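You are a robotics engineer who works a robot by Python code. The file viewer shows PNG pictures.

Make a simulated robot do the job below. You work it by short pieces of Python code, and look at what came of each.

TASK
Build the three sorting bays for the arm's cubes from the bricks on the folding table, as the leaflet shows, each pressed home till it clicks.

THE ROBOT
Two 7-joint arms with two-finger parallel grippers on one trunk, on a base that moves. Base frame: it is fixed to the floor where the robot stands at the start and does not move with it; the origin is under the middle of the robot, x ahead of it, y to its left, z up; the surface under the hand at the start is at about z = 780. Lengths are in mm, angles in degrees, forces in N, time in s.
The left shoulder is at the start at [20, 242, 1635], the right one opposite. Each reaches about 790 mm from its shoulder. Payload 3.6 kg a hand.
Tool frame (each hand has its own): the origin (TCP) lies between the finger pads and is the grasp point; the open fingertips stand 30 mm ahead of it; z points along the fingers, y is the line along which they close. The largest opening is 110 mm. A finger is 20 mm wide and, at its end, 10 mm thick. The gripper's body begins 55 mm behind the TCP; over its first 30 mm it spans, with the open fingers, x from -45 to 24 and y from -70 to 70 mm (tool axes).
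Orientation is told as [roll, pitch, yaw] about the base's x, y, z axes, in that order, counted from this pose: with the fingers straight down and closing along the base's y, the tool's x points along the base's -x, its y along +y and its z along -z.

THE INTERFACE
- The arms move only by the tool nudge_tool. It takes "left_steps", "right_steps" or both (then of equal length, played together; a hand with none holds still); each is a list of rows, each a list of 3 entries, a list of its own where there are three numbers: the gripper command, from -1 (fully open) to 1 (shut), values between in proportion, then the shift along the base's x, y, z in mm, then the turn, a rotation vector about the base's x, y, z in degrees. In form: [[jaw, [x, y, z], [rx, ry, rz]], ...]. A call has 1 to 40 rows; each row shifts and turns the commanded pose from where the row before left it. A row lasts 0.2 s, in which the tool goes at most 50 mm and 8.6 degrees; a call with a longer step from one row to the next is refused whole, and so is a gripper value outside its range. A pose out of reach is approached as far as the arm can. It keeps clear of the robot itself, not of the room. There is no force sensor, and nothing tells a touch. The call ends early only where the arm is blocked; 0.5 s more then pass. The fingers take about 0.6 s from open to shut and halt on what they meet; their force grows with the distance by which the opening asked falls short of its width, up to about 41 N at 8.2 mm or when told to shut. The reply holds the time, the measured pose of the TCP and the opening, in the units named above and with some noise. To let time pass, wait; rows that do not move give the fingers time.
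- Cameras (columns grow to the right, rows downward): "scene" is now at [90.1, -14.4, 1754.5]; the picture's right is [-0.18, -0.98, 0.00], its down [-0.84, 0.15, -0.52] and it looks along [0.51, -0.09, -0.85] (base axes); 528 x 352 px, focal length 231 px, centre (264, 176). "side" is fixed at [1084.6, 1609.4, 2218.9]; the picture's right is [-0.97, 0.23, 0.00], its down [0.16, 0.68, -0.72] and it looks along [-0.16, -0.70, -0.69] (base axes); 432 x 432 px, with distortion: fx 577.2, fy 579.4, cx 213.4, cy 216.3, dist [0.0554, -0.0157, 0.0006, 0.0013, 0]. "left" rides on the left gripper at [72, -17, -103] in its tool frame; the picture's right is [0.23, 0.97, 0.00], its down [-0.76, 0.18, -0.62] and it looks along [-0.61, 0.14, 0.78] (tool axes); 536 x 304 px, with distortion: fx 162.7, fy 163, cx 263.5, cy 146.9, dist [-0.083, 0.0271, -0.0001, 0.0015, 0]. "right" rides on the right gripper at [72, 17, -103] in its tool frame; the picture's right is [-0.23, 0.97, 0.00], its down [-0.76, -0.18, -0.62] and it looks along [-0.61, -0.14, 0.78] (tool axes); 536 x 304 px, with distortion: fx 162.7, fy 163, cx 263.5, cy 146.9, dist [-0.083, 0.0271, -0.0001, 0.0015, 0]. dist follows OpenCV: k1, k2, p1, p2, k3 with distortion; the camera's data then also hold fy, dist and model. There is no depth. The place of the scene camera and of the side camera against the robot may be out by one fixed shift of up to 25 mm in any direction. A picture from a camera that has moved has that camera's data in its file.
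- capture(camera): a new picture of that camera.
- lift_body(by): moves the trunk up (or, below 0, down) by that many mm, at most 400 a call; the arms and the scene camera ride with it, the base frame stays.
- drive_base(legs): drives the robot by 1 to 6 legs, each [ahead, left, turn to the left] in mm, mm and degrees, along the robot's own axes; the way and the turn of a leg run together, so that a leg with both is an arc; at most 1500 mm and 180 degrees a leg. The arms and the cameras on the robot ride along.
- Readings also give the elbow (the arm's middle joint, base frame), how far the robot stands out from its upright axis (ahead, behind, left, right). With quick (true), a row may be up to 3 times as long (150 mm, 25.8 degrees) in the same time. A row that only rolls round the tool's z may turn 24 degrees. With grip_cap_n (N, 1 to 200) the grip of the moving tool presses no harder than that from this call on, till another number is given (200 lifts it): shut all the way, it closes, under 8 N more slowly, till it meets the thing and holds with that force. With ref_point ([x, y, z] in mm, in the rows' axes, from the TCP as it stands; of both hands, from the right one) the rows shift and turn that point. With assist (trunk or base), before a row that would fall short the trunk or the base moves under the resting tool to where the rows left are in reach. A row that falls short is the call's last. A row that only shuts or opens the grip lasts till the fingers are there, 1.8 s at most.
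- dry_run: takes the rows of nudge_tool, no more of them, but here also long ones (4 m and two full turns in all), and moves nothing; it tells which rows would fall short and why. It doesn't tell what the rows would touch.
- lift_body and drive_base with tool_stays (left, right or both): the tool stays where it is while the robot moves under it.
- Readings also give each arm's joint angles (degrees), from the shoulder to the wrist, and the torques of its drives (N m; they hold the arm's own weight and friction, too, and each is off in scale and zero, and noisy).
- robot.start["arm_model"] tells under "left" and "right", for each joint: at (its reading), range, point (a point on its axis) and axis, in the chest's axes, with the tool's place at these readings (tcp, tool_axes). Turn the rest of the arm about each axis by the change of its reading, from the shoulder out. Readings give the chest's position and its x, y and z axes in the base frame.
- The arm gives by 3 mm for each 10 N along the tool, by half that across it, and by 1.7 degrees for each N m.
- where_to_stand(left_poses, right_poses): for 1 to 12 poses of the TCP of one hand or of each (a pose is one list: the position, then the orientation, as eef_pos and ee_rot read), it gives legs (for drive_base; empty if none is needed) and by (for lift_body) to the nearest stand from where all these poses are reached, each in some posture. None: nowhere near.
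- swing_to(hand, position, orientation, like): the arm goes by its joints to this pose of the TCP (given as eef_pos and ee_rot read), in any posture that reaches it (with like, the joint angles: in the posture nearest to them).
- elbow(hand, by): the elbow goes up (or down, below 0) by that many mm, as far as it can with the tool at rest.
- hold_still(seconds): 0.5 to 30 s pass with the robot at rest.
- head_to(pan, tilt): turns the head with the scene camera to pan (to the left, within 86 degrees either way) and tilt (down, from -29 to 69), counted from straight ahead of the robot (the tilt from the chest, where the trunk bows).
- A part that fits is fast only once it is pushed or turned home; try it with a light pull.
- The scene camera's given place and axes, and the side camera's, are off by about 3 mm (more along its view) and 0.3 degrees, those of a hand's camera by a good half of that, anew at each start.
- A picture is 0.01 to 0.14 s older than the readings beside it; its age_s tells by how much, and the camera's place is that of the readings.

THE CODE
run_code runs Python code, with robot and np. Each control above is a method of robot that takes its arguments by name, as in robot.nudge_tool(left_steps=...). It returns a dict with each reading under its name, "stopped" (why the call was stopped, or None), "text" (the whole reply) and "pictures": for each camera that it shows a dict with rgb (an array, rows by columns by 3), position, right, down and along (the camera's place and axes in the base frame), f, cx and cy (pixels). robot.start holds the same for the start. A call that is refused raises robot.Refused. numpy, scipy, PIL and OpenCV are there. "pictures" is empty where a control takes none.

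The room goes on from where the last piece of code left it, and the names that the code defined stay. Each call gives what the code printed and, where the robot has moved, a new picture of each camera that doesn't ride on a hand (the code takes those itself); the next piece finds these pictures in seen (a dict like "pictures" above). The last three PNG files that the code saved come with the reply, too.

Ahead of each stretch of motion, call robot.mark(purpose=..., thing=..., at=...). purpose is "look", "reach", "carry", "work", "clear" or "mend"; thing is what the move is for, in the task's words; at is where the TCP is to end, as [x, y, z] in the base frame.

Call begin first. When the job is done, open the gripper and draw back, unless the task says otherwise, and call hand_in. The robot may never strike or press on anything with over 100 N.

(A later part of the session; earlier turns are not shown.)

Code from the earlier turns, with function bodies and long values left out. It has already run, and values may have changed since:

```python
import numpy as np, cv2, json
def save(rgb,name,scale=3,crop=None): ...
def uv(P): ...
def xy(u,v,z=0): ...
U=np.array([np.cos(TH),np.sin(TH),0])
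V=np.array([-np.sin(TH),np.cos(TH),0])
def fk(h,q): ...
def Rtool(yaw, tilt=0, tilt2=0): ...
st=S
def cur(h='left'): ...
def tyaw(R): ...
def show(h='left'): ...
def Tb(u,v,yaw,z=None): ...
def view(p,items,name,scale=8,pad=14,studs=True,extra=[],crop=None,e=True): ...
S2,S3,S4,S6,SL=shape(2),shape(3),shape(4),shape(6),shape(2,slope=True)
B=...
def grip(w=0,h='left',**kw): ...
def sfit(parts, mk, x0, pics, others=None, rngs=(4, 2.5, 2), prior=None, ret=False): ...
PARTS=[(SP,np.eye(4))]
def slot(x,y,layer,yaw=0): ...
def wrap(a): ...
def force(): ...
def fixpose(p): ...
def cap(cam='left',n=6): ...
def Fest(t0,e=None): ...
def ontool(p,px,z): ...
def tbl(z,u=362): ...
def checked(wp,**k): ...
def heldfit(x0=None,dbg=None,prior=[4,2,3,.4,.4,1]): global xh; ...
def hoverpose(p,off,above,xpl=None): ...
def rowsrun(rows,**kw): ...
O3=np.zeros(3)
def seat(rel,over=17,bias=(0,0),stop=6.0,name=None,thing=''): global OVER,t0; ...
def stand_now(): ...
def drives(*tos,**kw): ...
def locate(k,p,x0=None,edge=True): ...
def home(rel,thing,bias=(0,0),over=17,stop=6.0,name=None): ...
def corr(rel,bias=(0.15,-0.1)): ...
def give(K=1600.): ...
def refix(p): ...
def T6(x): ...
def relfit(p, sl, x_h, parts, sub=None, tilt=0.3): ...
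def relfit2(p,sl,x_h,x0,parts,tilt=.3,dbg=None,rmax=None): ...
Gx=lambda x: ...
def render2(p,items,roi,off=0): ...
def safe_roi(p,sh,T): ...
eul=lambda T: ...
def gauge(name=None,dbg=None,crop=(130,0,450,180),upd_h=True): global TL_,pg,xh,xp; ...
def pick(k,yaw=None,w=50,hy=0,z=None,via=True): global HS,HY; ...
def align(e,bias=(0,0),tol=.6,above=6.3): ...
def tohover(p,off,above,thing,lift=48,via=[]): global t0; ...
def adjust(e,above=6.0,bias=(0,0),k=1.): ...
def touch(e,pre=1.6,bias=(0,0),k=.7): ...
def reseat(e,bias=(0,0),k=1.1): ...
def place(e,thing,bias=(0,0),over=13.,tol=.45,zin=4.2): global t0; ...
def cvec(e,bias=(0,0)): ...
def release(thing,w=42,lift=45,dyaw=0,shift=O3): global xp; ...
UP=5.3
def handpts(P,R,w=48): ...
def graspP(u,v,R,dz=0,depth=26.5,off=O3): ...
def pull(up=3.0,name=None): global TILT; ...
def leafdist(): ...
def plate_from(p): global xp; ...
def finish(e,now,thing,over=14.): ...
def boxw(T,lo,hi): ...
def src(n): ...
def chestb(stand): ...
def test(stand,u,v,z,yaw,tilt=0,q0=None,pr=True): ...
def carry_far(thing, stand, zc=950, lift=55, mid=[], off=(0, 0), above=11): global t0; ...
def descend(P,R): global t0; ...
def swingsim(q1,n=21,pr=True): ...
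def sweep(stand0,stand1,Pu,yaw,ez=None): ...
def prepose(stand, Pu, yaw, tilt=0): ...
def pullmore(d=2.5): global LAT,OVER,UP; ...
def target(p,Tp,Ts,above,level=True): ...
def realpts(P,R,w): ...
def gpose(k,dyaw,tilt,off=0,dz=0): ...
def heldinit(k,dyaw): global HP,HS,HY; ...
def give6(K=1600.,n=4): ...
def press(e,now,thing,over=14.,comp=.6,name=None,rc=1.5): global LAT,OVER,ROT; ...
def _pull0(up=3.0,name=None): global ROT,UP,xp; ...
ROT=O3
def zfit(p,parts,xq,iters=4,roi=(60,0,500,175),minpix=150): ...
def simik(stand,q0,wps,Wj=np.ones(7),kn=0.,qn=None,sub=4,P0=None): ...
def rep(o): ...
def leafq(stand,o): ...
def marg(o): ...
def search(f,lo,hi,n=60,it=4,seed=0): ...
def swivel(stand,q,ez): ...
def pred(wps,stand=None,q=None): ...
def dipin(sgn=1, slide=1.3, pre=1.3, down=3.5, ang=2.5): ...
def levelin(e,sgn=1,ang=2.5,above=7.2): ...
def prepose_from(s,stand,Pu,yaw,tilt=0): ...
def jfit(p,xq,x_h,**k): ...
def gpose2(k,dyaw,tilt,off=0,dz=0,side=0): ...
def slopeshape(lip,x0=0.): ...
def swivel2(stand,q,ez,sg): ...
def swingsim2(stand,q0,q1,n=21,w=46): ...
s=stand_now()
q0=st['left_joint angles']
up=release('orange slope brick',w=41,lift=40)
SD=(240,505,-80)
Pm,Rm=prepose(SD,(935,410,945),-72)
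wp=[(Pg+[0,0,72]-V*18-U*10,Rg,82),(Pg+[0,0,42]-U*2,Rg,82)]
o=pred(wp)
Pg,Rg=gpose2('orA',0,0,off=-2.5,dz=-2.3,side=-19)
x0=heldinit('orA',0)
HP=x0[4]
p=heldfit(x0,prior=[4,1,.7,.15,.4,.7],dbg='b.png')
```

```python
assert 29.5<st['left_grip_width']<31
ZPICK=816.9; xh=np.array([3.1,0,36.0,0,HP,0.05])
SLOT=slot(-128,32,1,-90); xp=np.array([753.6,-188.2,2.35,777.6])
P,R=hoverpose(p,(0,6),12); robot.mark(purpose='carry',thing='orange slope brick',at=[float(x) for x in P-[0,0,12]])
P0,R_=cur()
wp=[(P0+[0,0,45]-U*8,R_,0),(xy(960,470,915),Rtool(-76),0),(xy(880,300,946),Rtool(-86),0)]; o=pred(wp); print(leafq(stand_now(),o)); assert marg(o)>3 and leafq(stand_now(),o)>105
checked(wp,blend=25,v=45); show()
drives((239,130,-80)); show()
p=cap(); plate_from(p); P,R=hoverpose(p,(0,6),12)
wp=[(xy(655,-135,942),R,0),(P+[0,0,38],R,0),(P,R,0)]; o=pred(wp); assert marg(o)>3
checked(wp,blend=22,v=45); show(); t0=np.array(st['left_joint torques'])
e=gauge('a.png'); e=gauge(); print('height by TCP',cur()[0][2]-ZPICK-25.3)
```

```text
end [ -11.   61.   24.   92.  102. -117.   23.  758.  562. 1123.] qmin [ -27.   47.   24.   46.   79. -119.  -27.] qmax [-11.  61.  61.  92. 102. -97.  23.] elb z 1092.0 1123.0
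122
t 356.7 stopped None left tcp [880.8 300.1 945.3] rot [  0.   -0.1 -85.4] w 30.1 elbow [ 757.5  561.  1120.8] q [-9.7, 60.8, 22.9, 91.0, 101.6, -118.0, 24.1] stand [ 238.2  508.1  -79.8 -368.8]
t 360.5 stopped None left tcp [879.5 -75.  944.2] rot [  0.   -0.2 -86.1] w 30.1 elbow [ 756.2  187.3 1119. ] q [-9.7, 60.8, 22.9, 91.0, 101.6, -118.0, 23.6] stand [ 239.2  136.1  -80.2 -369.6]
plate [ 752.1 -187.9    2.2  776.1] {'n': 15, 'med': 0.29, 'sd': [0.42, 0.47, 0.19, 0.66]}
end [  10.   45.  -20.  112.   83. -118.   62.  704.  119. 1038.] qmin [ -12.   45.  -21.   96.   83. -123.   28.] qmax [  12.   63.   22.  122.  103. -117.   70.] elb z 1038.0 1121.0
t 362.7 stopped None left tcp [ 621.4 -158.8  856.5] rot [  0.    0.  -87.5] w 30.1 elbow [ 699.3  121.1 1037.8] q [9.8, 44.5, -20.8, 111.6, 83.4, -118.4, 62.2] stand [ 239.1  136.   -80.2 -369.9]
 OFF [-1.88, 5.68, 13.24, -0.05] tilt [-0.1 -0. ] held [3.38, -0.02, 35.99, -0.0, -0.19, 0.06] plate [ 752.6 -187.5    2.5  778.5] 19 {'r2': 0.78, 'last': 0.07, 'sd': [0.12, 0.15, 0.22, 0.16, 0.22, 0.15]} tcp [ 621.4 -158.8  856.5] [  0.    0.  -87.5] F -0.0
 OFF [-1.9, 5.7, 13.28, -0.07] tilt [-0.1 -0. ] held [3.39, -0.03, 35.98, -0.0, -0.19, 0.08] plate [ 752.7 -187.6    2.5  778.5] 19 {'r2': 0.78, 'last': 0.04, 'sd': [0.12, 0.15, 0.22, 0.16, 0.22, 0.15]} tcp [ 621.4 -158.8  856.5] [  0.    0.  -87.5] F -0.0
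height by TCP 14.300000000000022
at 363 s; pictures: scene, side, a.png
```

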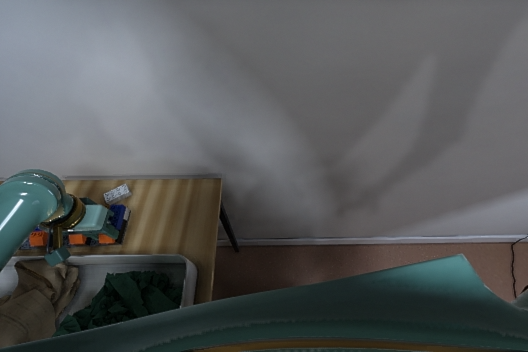

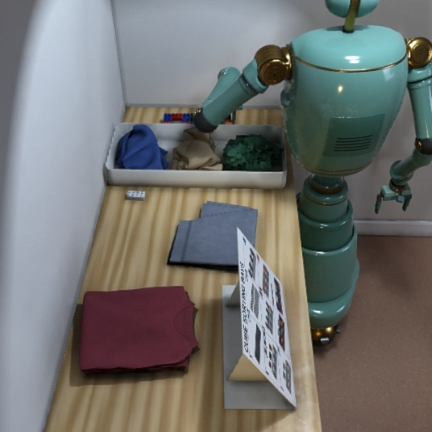

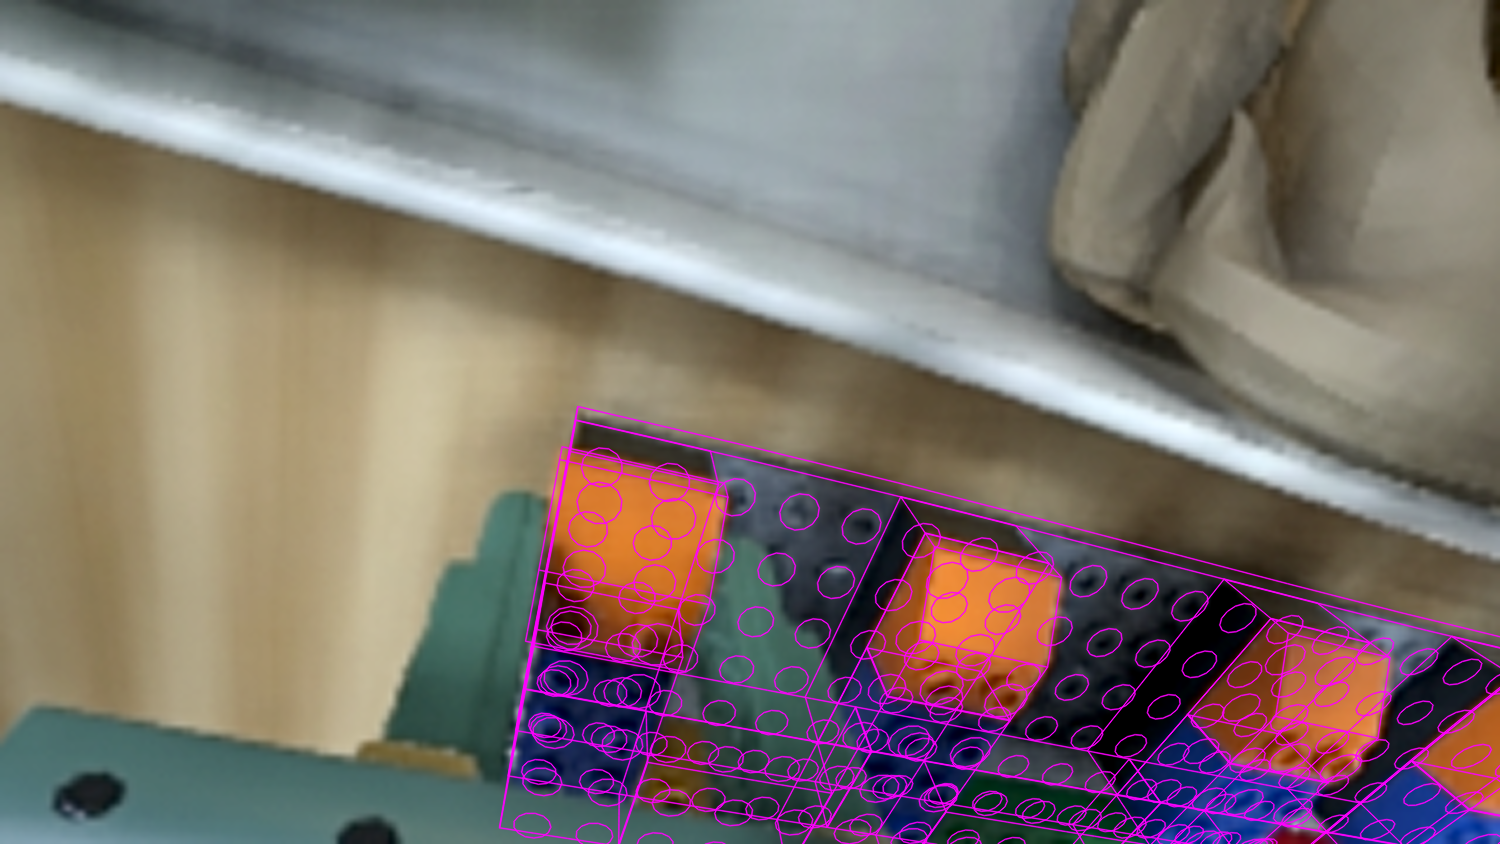

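```python
def finish(e,now,thing,over=14.):
    r1=press(e,now,thing,over=over)
    if r1[2]>1.3: print('NOT HOME'); return False
    r2=pull(3.3,'a.png'); ok=(r2[2]-r1[2]<1.0) and UP>1.8; print('HOLDS' if ok else 'CHECK'); return ok
ok,e=place(e,'orange slope brick',bias=(0.1,-0.35),over=13); print('height by TCP',cur()[0][2]-UP-ZPICK-25.3)
```

```text
OFF [0.78, 0.24, 6.46, -0.1] tilt [-0.1  0. ] held [3.4, -0.16, 35.98, 0.0, -0.19, -0.03] plate [ 754.2 -187.8    2.6  777.8] 20 {'r2': 0.77, 'last': 0.03, 'sd': [0.1, 0.14, 0.21, 0.15, 0.17, 0.15]} tcp [ 625.9 -164.9  848.8] [  0.    0.1 -87.5] F -0.6
 OFF [-0.08, -0.06, 6.65, -0.09] tilt [-0.2  0. ] held [3.43, -0.06, 35.97, -0.0, -0.19, -0.01] plate [ 753.5 -187.2    2.6  776.8] 22 {'r2': 0.77, 'last': 0.03, 'sd': [0.11, 0.14, 0.21, 0.14, 0.2, 0.15]} tcp [ 624.3 -164.6  848.2] [  0.    0.1 -87.5] F -1.4
 OFF [0.08, -0.09, 3.67, -0.0] tilt [ 0. -0.] held [3.32, -0.13, 35.98, -0.0, -0.2, -0.06] plate [ 752.4 -188.7    2.5  777.5] 19 {'r2': 0.77, 'last': 0.09, 'sd': [0.11, 0.14, 0.2, 0.17, 0.19, 0.15]} tcp [ 623.4 -165.7  845.4] [  0.1   0.1 -87.6] F 4.9
 OFF [0.26, 0.04, 0.21, -0.03] tilt [-0.  -0.1] held [3.3, 0.03, 35.98, 0.0, -0.2, -0.06] plate [ 753.9 -188.6    2.5  778.3] 17 {'r2': 0.78, 'last': 0.04, 'sd': [0.11, 0.13, 0.2, 0.21, 0.23, 0.15]} tcp [ 624.8 -165.6  843.2] [  0.2   0.2 -87.6] F 37.1
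 fell 2.2 over 14.5
 OFF [0.14, 0.5, 0.93, -0.05] tilt [-0.1 -0.3] held [3.36, 0.08, 35.99, 0.0, -0.2, 0.0] plate [ 752.8 -188.2    2.5  778.3] 17 {'r2': 0.77, 'last': 0.23, 'sd': [0.11, 0.14, 0.2, 0.19, 0.22, 0.15]} tcp [ 624.  -165.2  845.3] [ -0.1   0.4 -87.5] F -1.1
 rose 2.1
HOLDS
height by TCP 1.0000000000000675
at 367 s; pictures: scene, side, a.png
```

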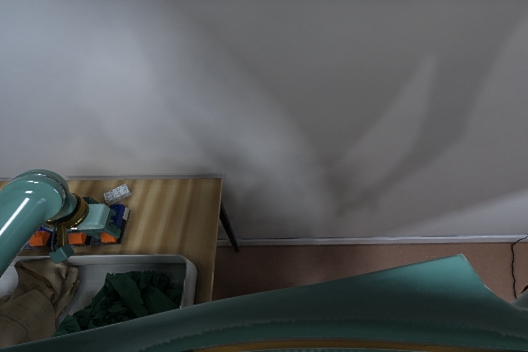

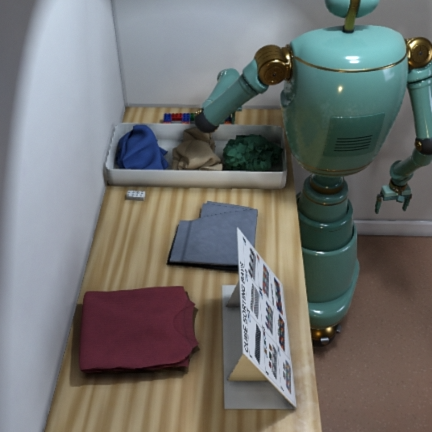

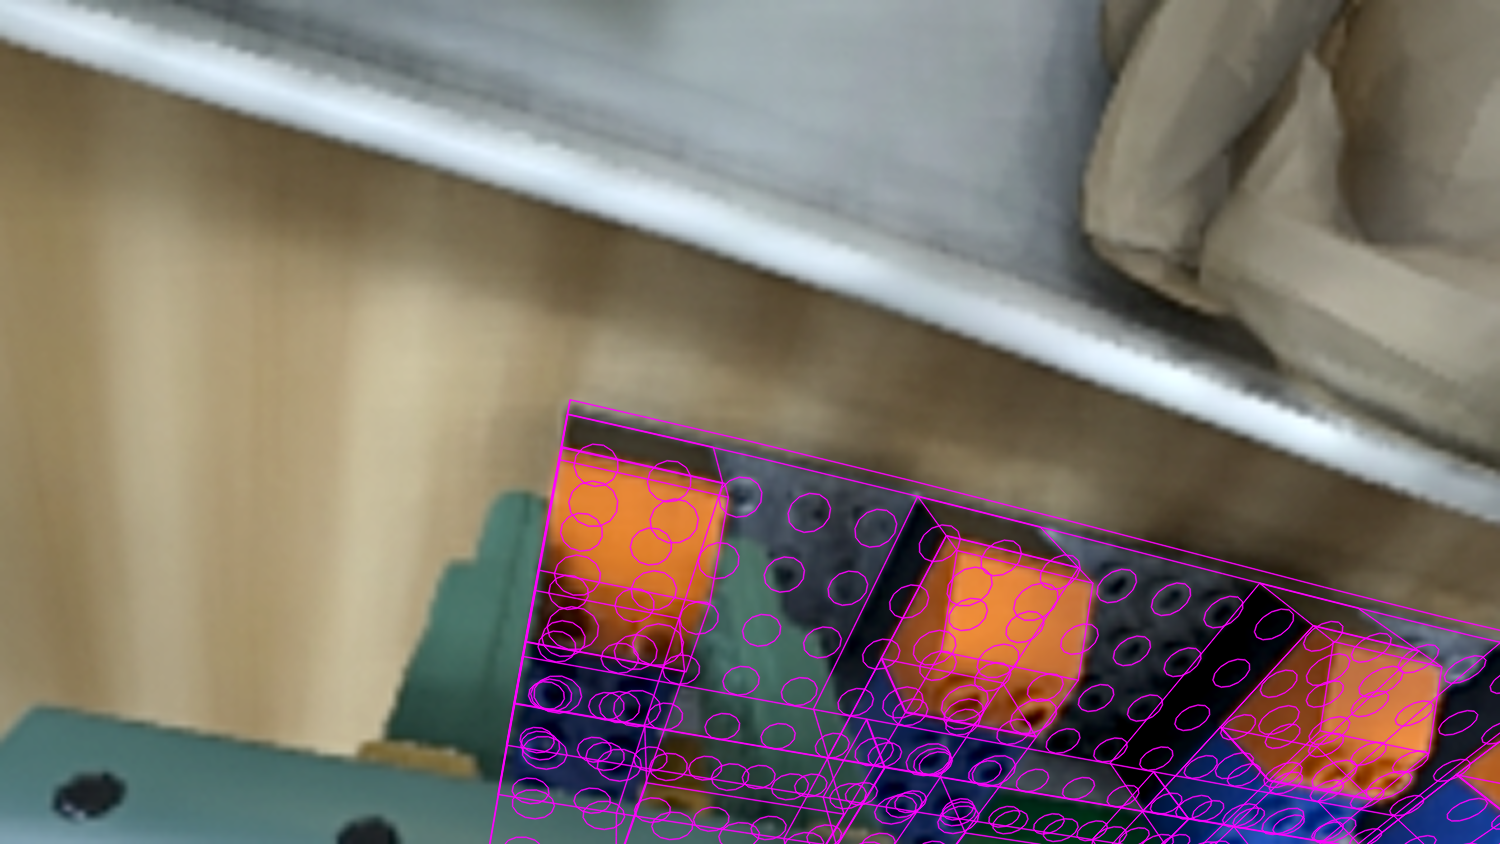

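```python
up=release('orange slope brick',w=41,lift=40); HP=0.
Pg,Rg=gpose('w4B',-90,0,off=0,dz=-0.2); print(uv(Pg),realpts(Pg,Rg,78).min(0))
robot.mark(purpose='reach',thing='white 2x4 brick',at=[float(x) for x in Pg])
wp=[up,(xy(645,-250,892),Rtool(-68),76),(Pg+[0,0,62]+V*4,Rg,78),(Pg+[0,0,44]+V*1,Rg,78)]; o=pred(wp)
checked(wp,v=42,blend=20); show()
p=cap(); locate('w4B',p); view(p,[(S4,Tb(*B['w4B'][1]))],'a.png',pad=30); save(p['rgb'],'b.png',2.5)
```

```text
released w 41.3
[ 657.3 -292.5  819.3] [ 579.4 -346.3  789.3]
end [  35.   33.  -25.   81.   80. -120.   79.  667.   -2. 1040.] qmin [  12.   33.  -25.   81.   80. -126.   63.] qmax [  35.   47.  -21.  114.   91. -119.   83.] elb z 1040.0 1050.0
t 370.4 stopped None left tcp [ 657.2 -292.6  862.4] rot [  0.   -0.2 -57.4] w 77.2 elbow [ 663.1   -2.5 1038.7] q [35.0, 31.8, -25.1, 79.3, 79.5, -119.3, 78.2] stand [ 237.1  134.2  -80.2 -370.3]
w4B [([658.3, -291.5, 33.1], 0.81), ([658.3, -291.5, 33.1], 0.81)] [0.15, 0.15, 0.37]
at 370 s; pictures: scene, side, a.png, b.png
```

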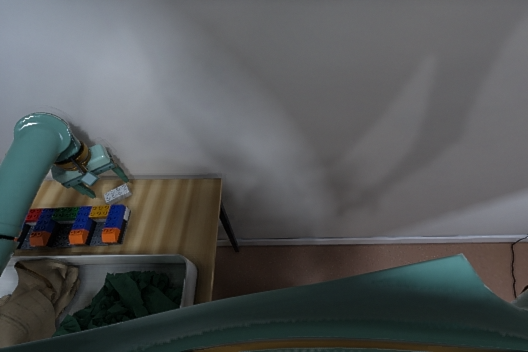

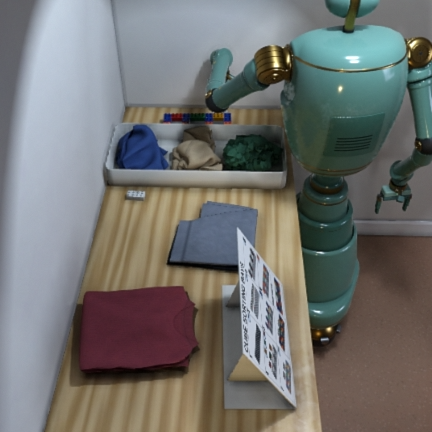

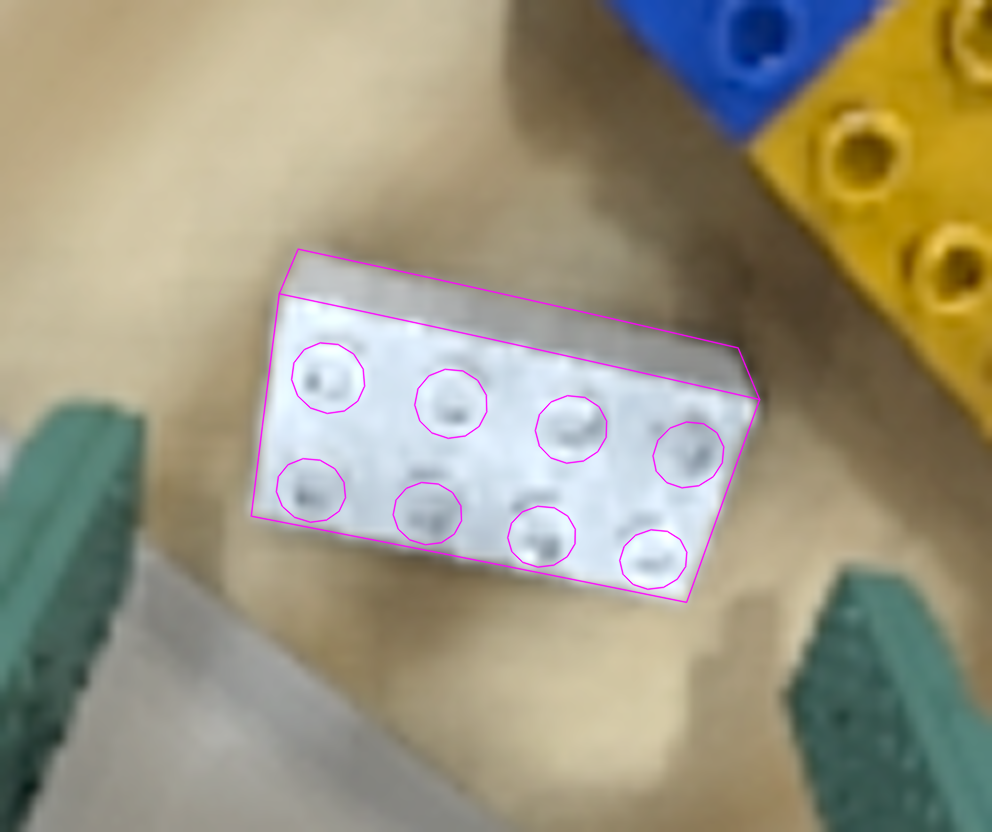

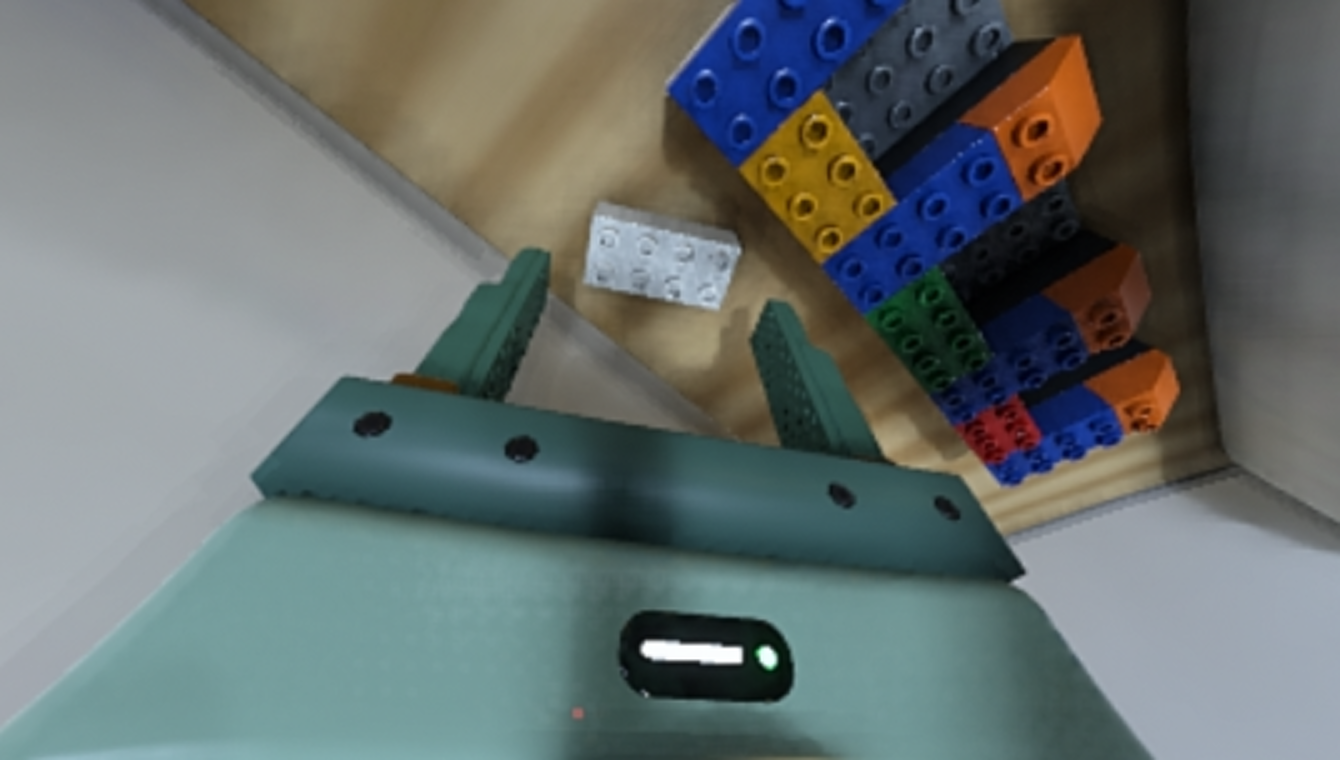

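```python
xq,i=sfit(PARTS,lambda x,p:Tb(*x),xp,[p],prior=[10,10,3,3]); print(xq,i)
Pg,Rg=gpose('w4B',-90,0,off=0,dz=-0.2)
checked([(Pg,Rg,77)],v=36); show(); x0=heldinit('w4B',-90); HP=x0[4]; ZPICK=cur()[0][2]
grip(0); p=heldfit(x0,prior=[4,1,.7,.15,.4,.7],dbg='b.png')
assert 61<st['left_grip_width']<63
SLOT=slot(-48,-32,2,0); xp=np.array([753.3,-188.0,2.5,777.6])
P,R=hoverpose(p,(0,0),11.5); print(uv(P),tyaw(R)); robot.mark(purpose='carry',thing='white 2x4 brick',at=[float(x) for x in P-[0,0,11.5]])
P0,R_=cur()
wp=[(P0+[0,0,72],R_,0),(P+[0,0,26],R,0),(P,R,0)]; o=pred(wp)
checked(wp,blend=16,v=40); show(); t0=np.array(st['left_joint torques'])
e=gauge('a.png'); e=gauge(); print('height by TCP',cur()[0][2]-ZPICK-25.4-19.2)
```

```text
[ 753.3 -190.     2.2  776.6] {'n': 51, 'med': 0.25, 'sd': [0.08, 0.06, 0.04, 0.13]}
t 371.2 stopped None left tcp [ 658.6 -289.3  821.3] rot [  0.1   0.3 -56.8] w 77.2 elbow [ 651.5   -1.5 1032.5] q [34.0, 29.6, -26.2, 72.2, 72.6, -110.1, 71.1] stand [ 237.2  134.3  -80.2 -370.3]
x0 [-1.9  0.  40.3  0.  -0.3  0. ]
 held [-1.87, 0.01, 39.53, -0.0, -0.46, 0.18] 0.78 [0.28, 0.17, 0.44, 0.15, 0.34, 0.28] w 62.3
[ 706.7 -220.4  876.6] [  0.    0.3 -87.3]
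end [  22.   44.  -16.   94.   88. -121.   48.  707.   68. 1049.] qmin [  22.   31.  -25.   76.   76. -127.   48.] qmax [  35.   46.  -16.   96.   93. -114.   84.] elb z 1033.0 1059.0
t 374.3 stopped None left tcp [ 706.4 -220.3  875.4] rot [  0.    0.3 -87.2] w 62.3 elbow [ 704.3   70.2 1049. ] q [23.0, 43.2, -17.4, 91.8, 87.2, -120.4, 47.9] stand [ 237.2  134.3  -80.2 -370.2]
 OFF [-0.35, 0.23, 10.25, 0.1] tilt [ 0.1 -0.1] held [-1.42, -0.09, 39.48, -0.01, -0.32, 0.18] plate [ 753.2 -187.8    2.5  778.1] 70 {'r2': 0.73, 'last': 0.04, 'sd': [0.05, 0.04, 0.09, 0.12, 0.16, 0.15]} tcp [ 706.4 -220.3  875.4] [  0.    0.3 -87.2] F -0.0
 OFF [-0.36, 0.27, 10.29, 0.09] tilt [ 0.1 -0.1] held [-1.37, -0.09, 39.44, -0.01, -0.28, 0.19] plate [ 753.2 -187.8    2.5  778.1] 69 {'r2': 0.73, 'last': 0.04, 'sd': [0.05, 0.04, 0.09, 0.12, 0.16, 0.15]} tcp [ 706.4 -220.3  875.4] [  0.    0.3 -87.2] F -0.0
height by TCP 9.500000000000025
at 374 s; pictures: scene, side, b.png, a.png
```

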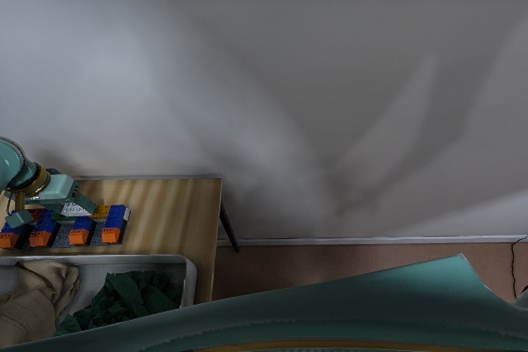

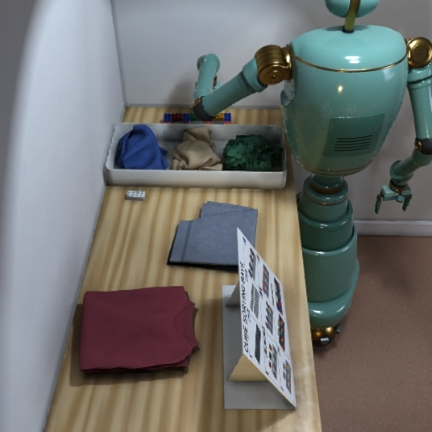

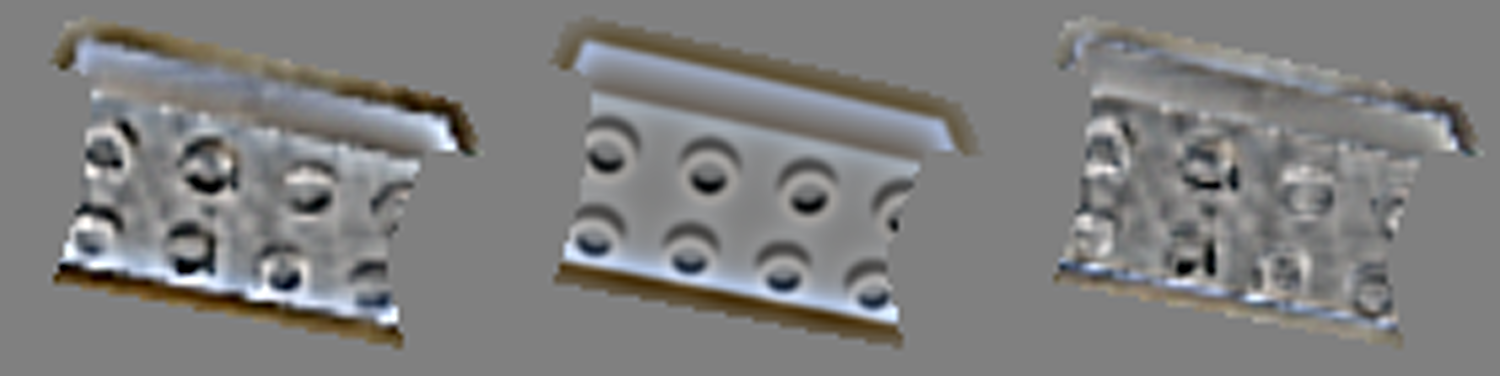

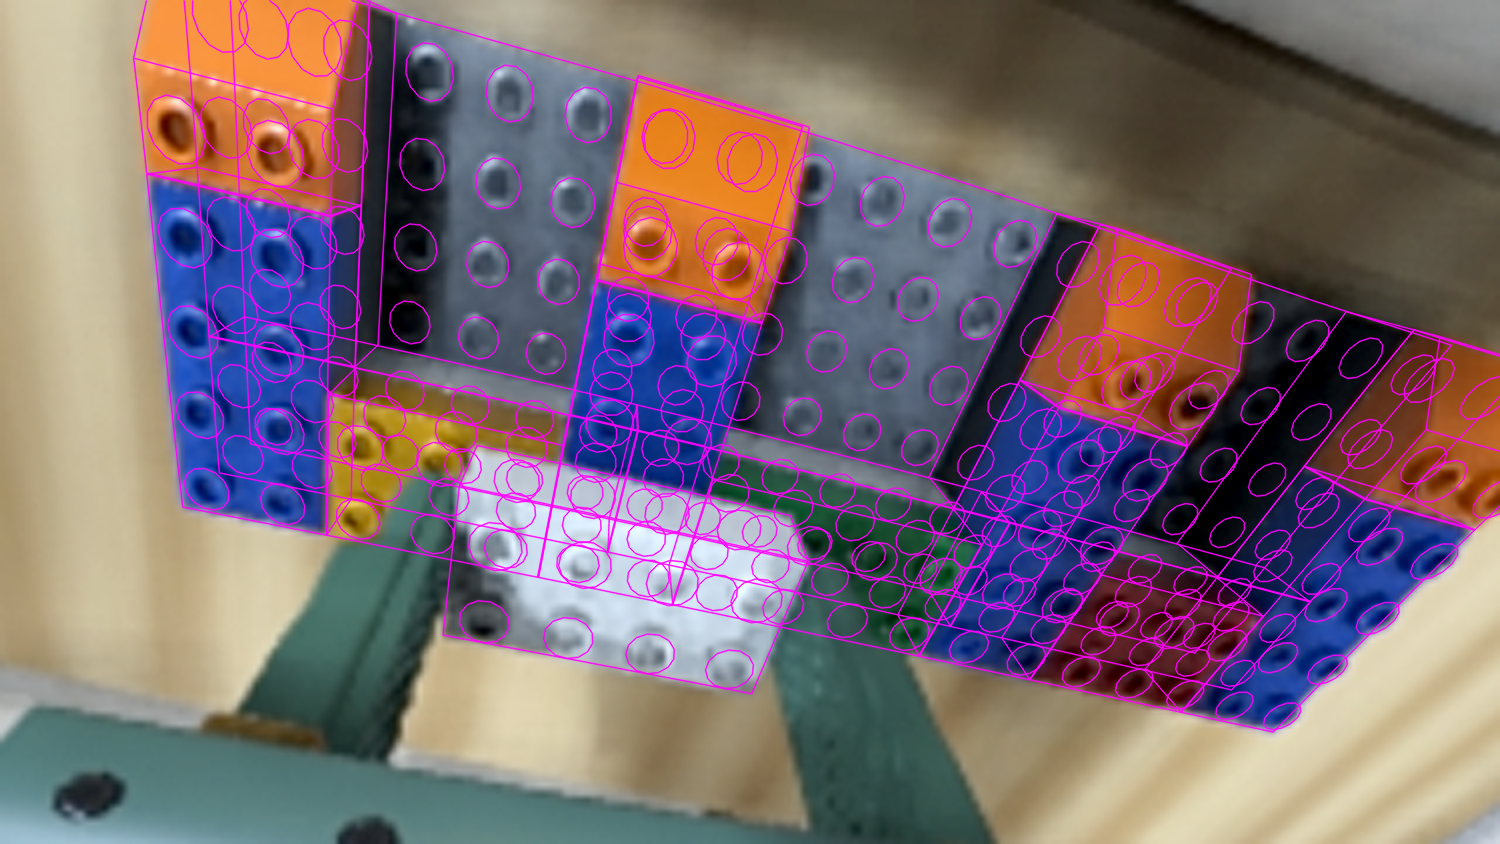

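```python
ok,e=place(e,'white 2x4 brick',bias=(0.05,0.1),over=15.5); print('height by TCP',cur()[0][2]-UP-ZPICK-25.4-19.2)
```

```text
OFF [-1.22, -0.62, 3.23, 0.22] tilt [ 0.1 -0.1] held [-1.45, -0.1, 39.39, -0.01, -0.28, 0.1] plate [ 753.9 -189.8    2.4  777.1] 69 {'r2': 0.73, 'last': 0.04, 'sd': [0.05, 0.04, 0.09, 0.13, 0.15, 0.14]} tcp [ 706.1 -223.2  867.3] [  0.1   0.3 -87.3] F 3.6
 OFF [0.94, 0.55, 3.25, -0.05] tilt [-0.2 -0.1] held [-1.45, -0.14, 39.34, -0.01, -0.27, 0.1] plate [ 752.9 -188.8    2.3  777.7] 68 {'r2': 0.73, 'last': 0.04, 'sd': [0.05, 0.04, 0.08, 0.13, 0.15, 0.14]} tcp [ 707.3 -220.7  867.9] [  0.    0.1 -87.7] F 3.4
 OFF [-0.4, 0.3, 3.27, -0.25] tilt [-0.  -0.2] held [-1.44, -0.11, 39.3, -0.01, -0.28, 0.11] plate [ 753.4 -187.2    2.5  778.2] 69 {'r2': 0.74, 'last': 0.04, 'sd': [0.05, 0.04, 0.08, 0.13, 0.15, 0.14]} tcp [ 706.7 -219.8  868.4] [ -0.    0.3 -87.6] F 3.0
 OFF [-0.39, 0.24, 2.97, -0.07] tilt [-0.3 -0.1] held [-1.49, -0.08, 39.28, -0.0, -0.3, 0.08] plate [ 753.4 -187.4    2.4  778.1] 66 {'r2': 0.74, 'last': 0.04, 'sd': [0.05, 0.04, 0.08, 0.13, 0.15, 0.14]} tcp [ 706.5 -219.8  867.9] [  0.    0.1 -87.6] F 43.4
 fell 0.5 over 18.3
NOT HOME
height by TCP -0.09999999999988418
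at 379 s; pictures: scene, side, a.png
```

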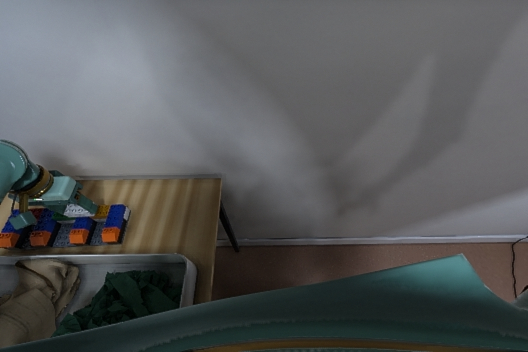

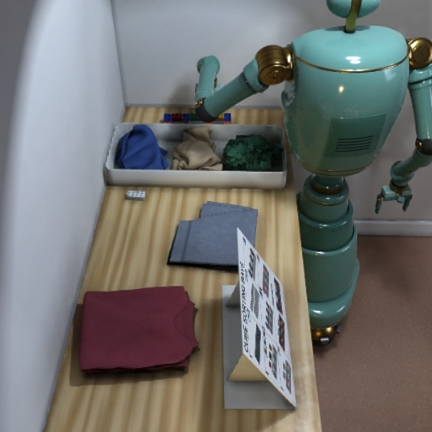

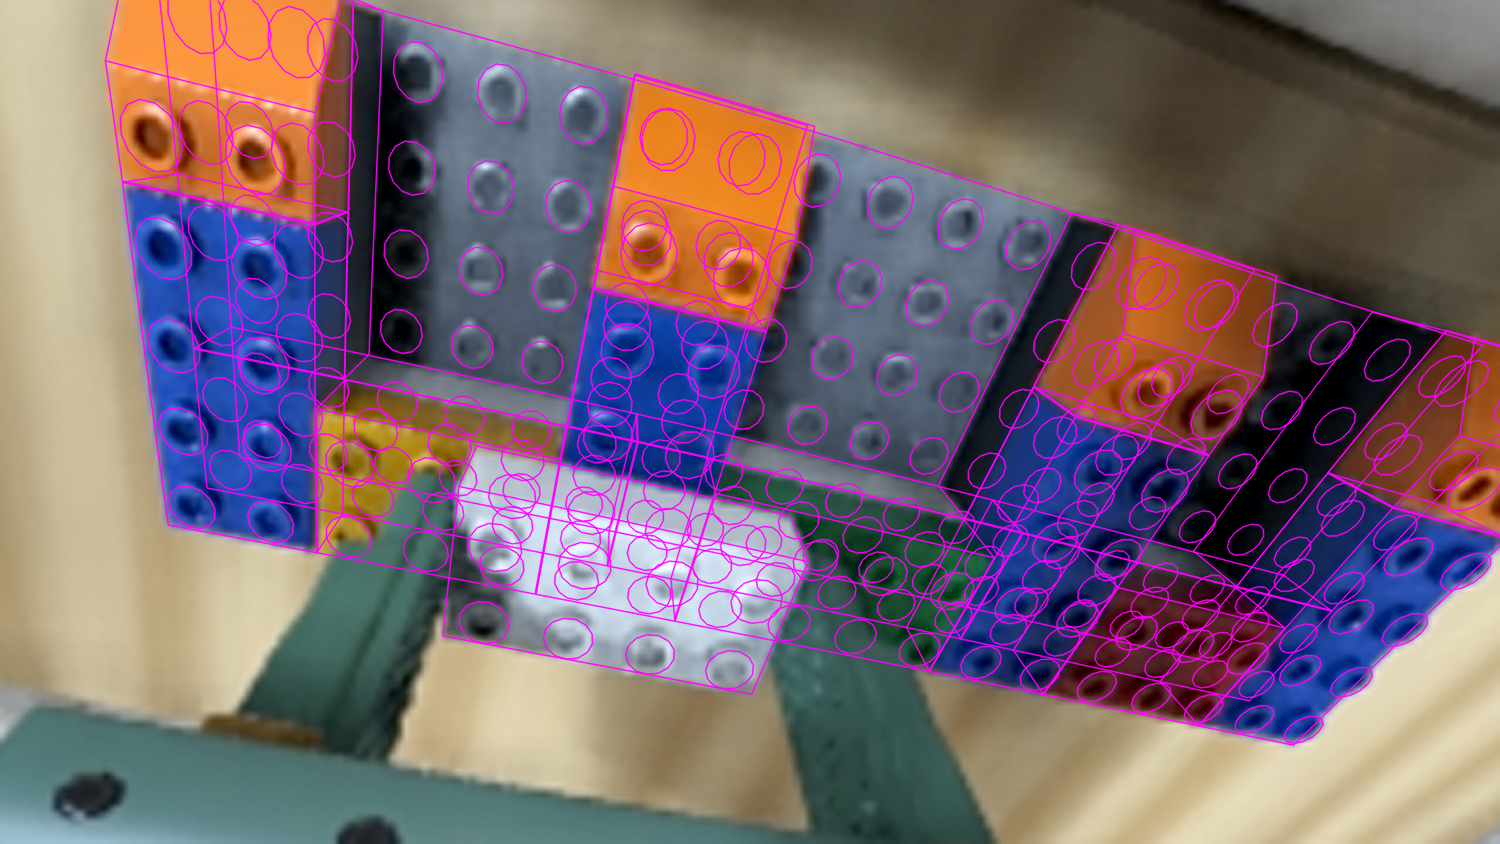

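```python
robot.mark(purpose='mend',thing='white 2x4 brick',at=[float(x) for x in cur()[0]-[0,0,4]])
e=np.array([-0.39,0.24,2.97,-0.07]); bias=(0.15,-0.6)
d,dy=cvec(e,bias); tot=OVER+3.0
rowsrun([(0,-LAT*.6+[0,0,tot*.55],-ROT*.6),(0,-LAT*.4+[0,0,tot*.35],-ROT*.4),(0,[0,0,tot*.1],O3),(0,d,O3)]); OVER=0; LAT=O3; ROT=O3
e=gauge('a.png',crop=(190,40,400,180))
```

```text
OFF [0.48, -0.5, 5.72, -0.03] tilt [-0.  -0.1] held [-1.51, -0.08, 39.25, -0.01, -0.31, 0.09] plate [ 753.5 -188.3    2.3  778.5] 70 {'r2': 0.73, 'last': 0.06, 'sd': [0.05, 0.04, 0.09, 0.12, 0.15, 0.14]} tcp [ 707.5 -221.5  871. ] [ -0.    0.3 -87.6] F 0.0
at 380 s; pictures: scene, side, a.png
```

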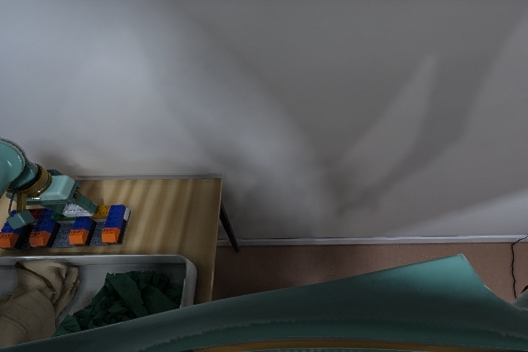

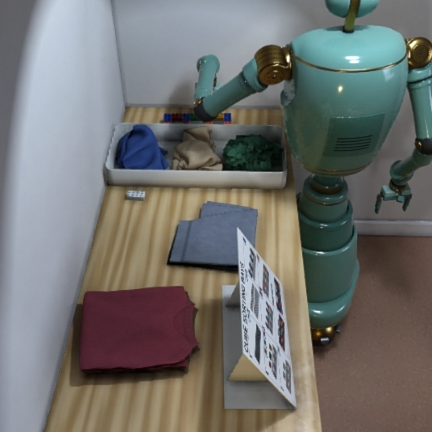

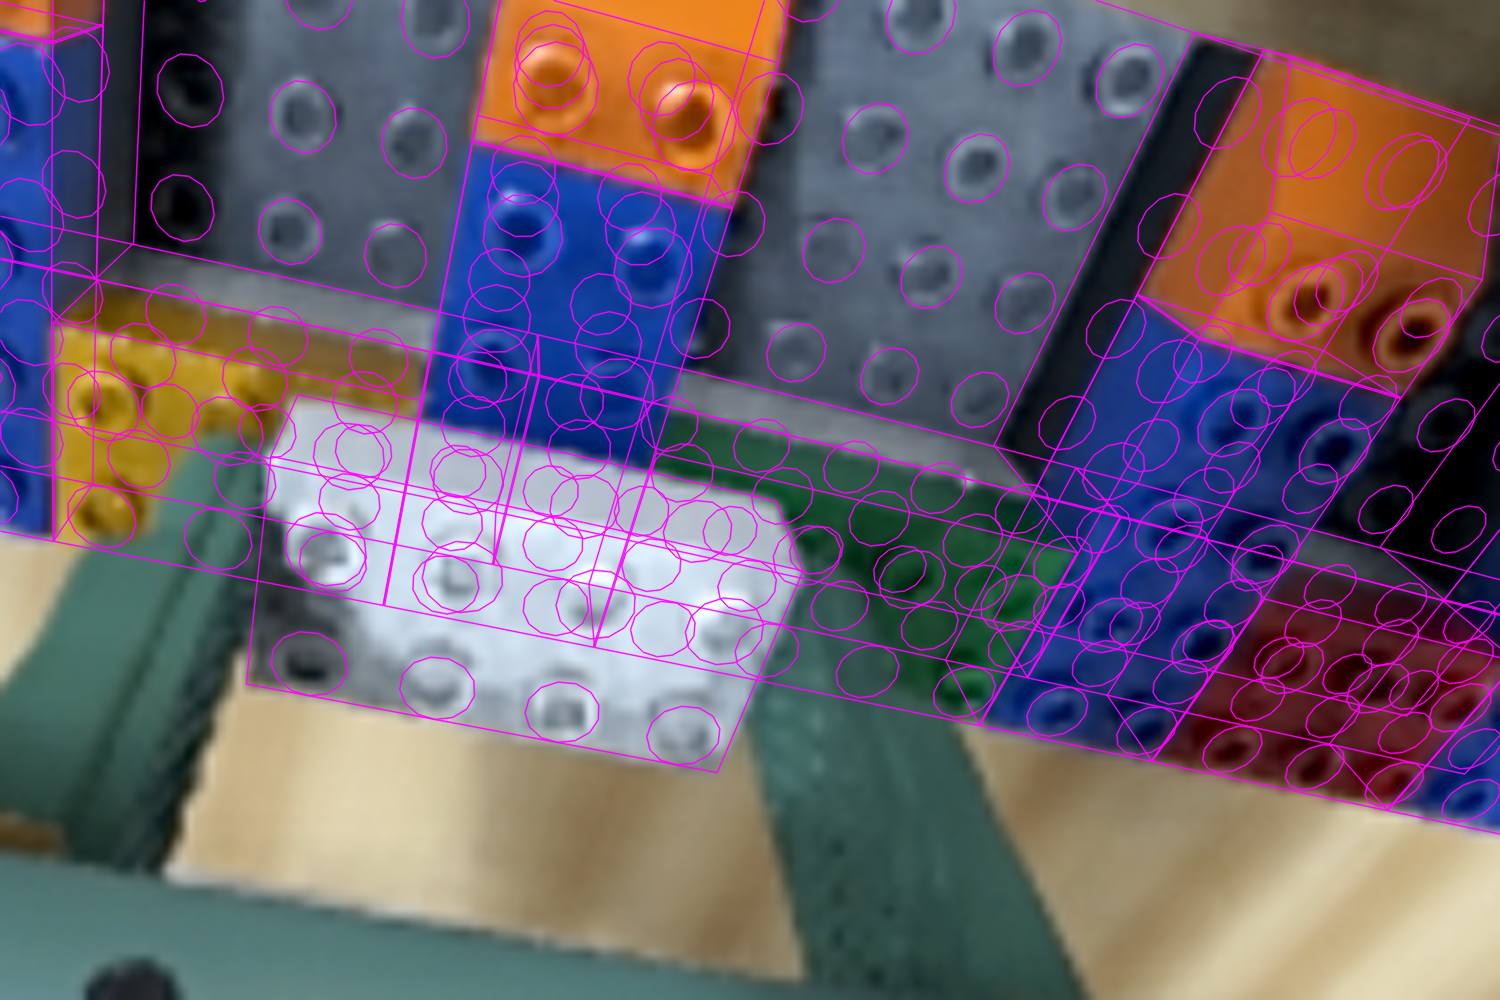

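```python
t0=np.array(st['left_joint torques']); touch(e+[0,0,1.3,0],bias=bias,k=.7); e=gauge('a.png',crop=(190,40,400,180))
```

```text
OFF [0.08, -0.46, 2.57, 0.08] tilt [-0.2 -0.2] held [-1.54, -0.09, 39.23, -0.01, -0.32, 0.07] plate [ 752.5 -187.     2.4  777.4] 66 {'r2': 0.74, 'last': 0.03, 'sd': [0.05, 0.04, 0.08, 0.13, 0.15, 0.15]} tcp [ 706.1 -220.   866.8] [  0.    0.2 -87.5] F 3.7
at 381 s; pictures: scene, side, a.png
```

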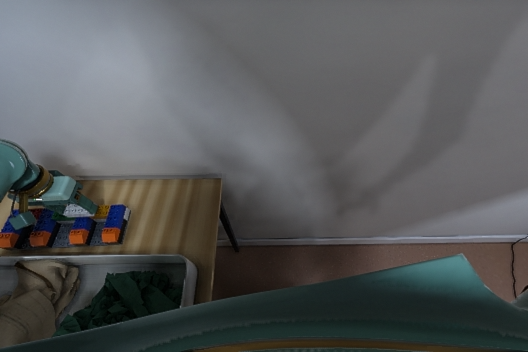

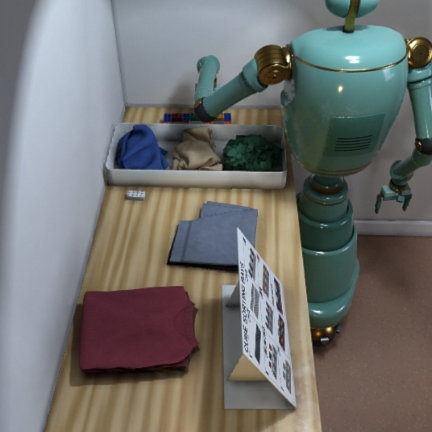

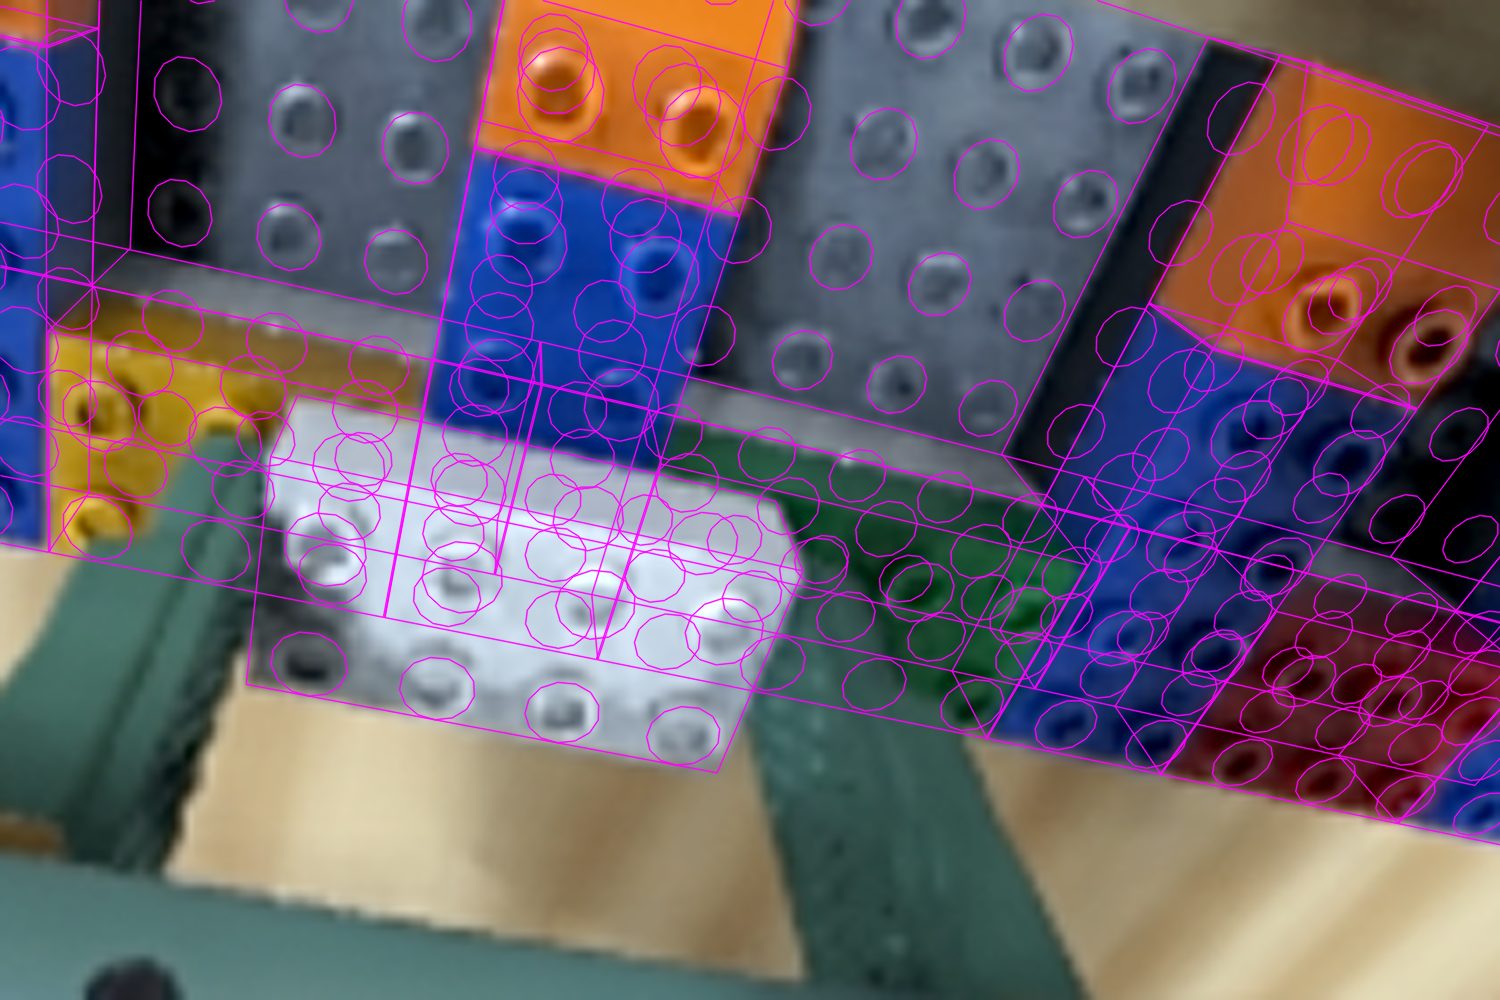

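```python
ok=finish(e+[0,0,1.0,0],1.5,'white 2x4 brick',over=15.5); print('height by TCP',cur()[0][2]-UP-ZPICK-25.4-19.2)
```

```text
OFF [0.07, -0.23, -1.03, 0.11] tilt [ 0.2 -0.2] held [-1.29, -0.1, 39.12, -0.01, -0.26, 0.13] plate [ 753.1 -187.7    2.5  777.2] 68 {'r2': 0.74, 'last': 0.04, 'sd': [0.04, 0.04, 0.08, 0.1, 0.14, 0.13]} tcp [ 706.7 -221.   862.9] [  0.1   0.4 -87.3] F 37.7
 fell 3.9 over 15.2
 OFF [0.1, -0.19, -0.83, 0.03] tilt [ 0.2 -0.1] held [-1.27, -0.12, 39.04, -0.01, -0.25, 0.21] plate [ 752.3 -188.4    2.6  779. ] 68 {'r2': 0.74, 'last': 0.03, 'sd': [0.04, 0.04, 0.08, 0.1, 0.15, 0.13]} tcp [ 706.3 -221.7  865.1] [ -0.2   0.4 -87.2] F -3.3
 rose 2.2
HOLDS
height by TCP -2.999999999999975
at 383 s; pictures: scene, side, a.png
```

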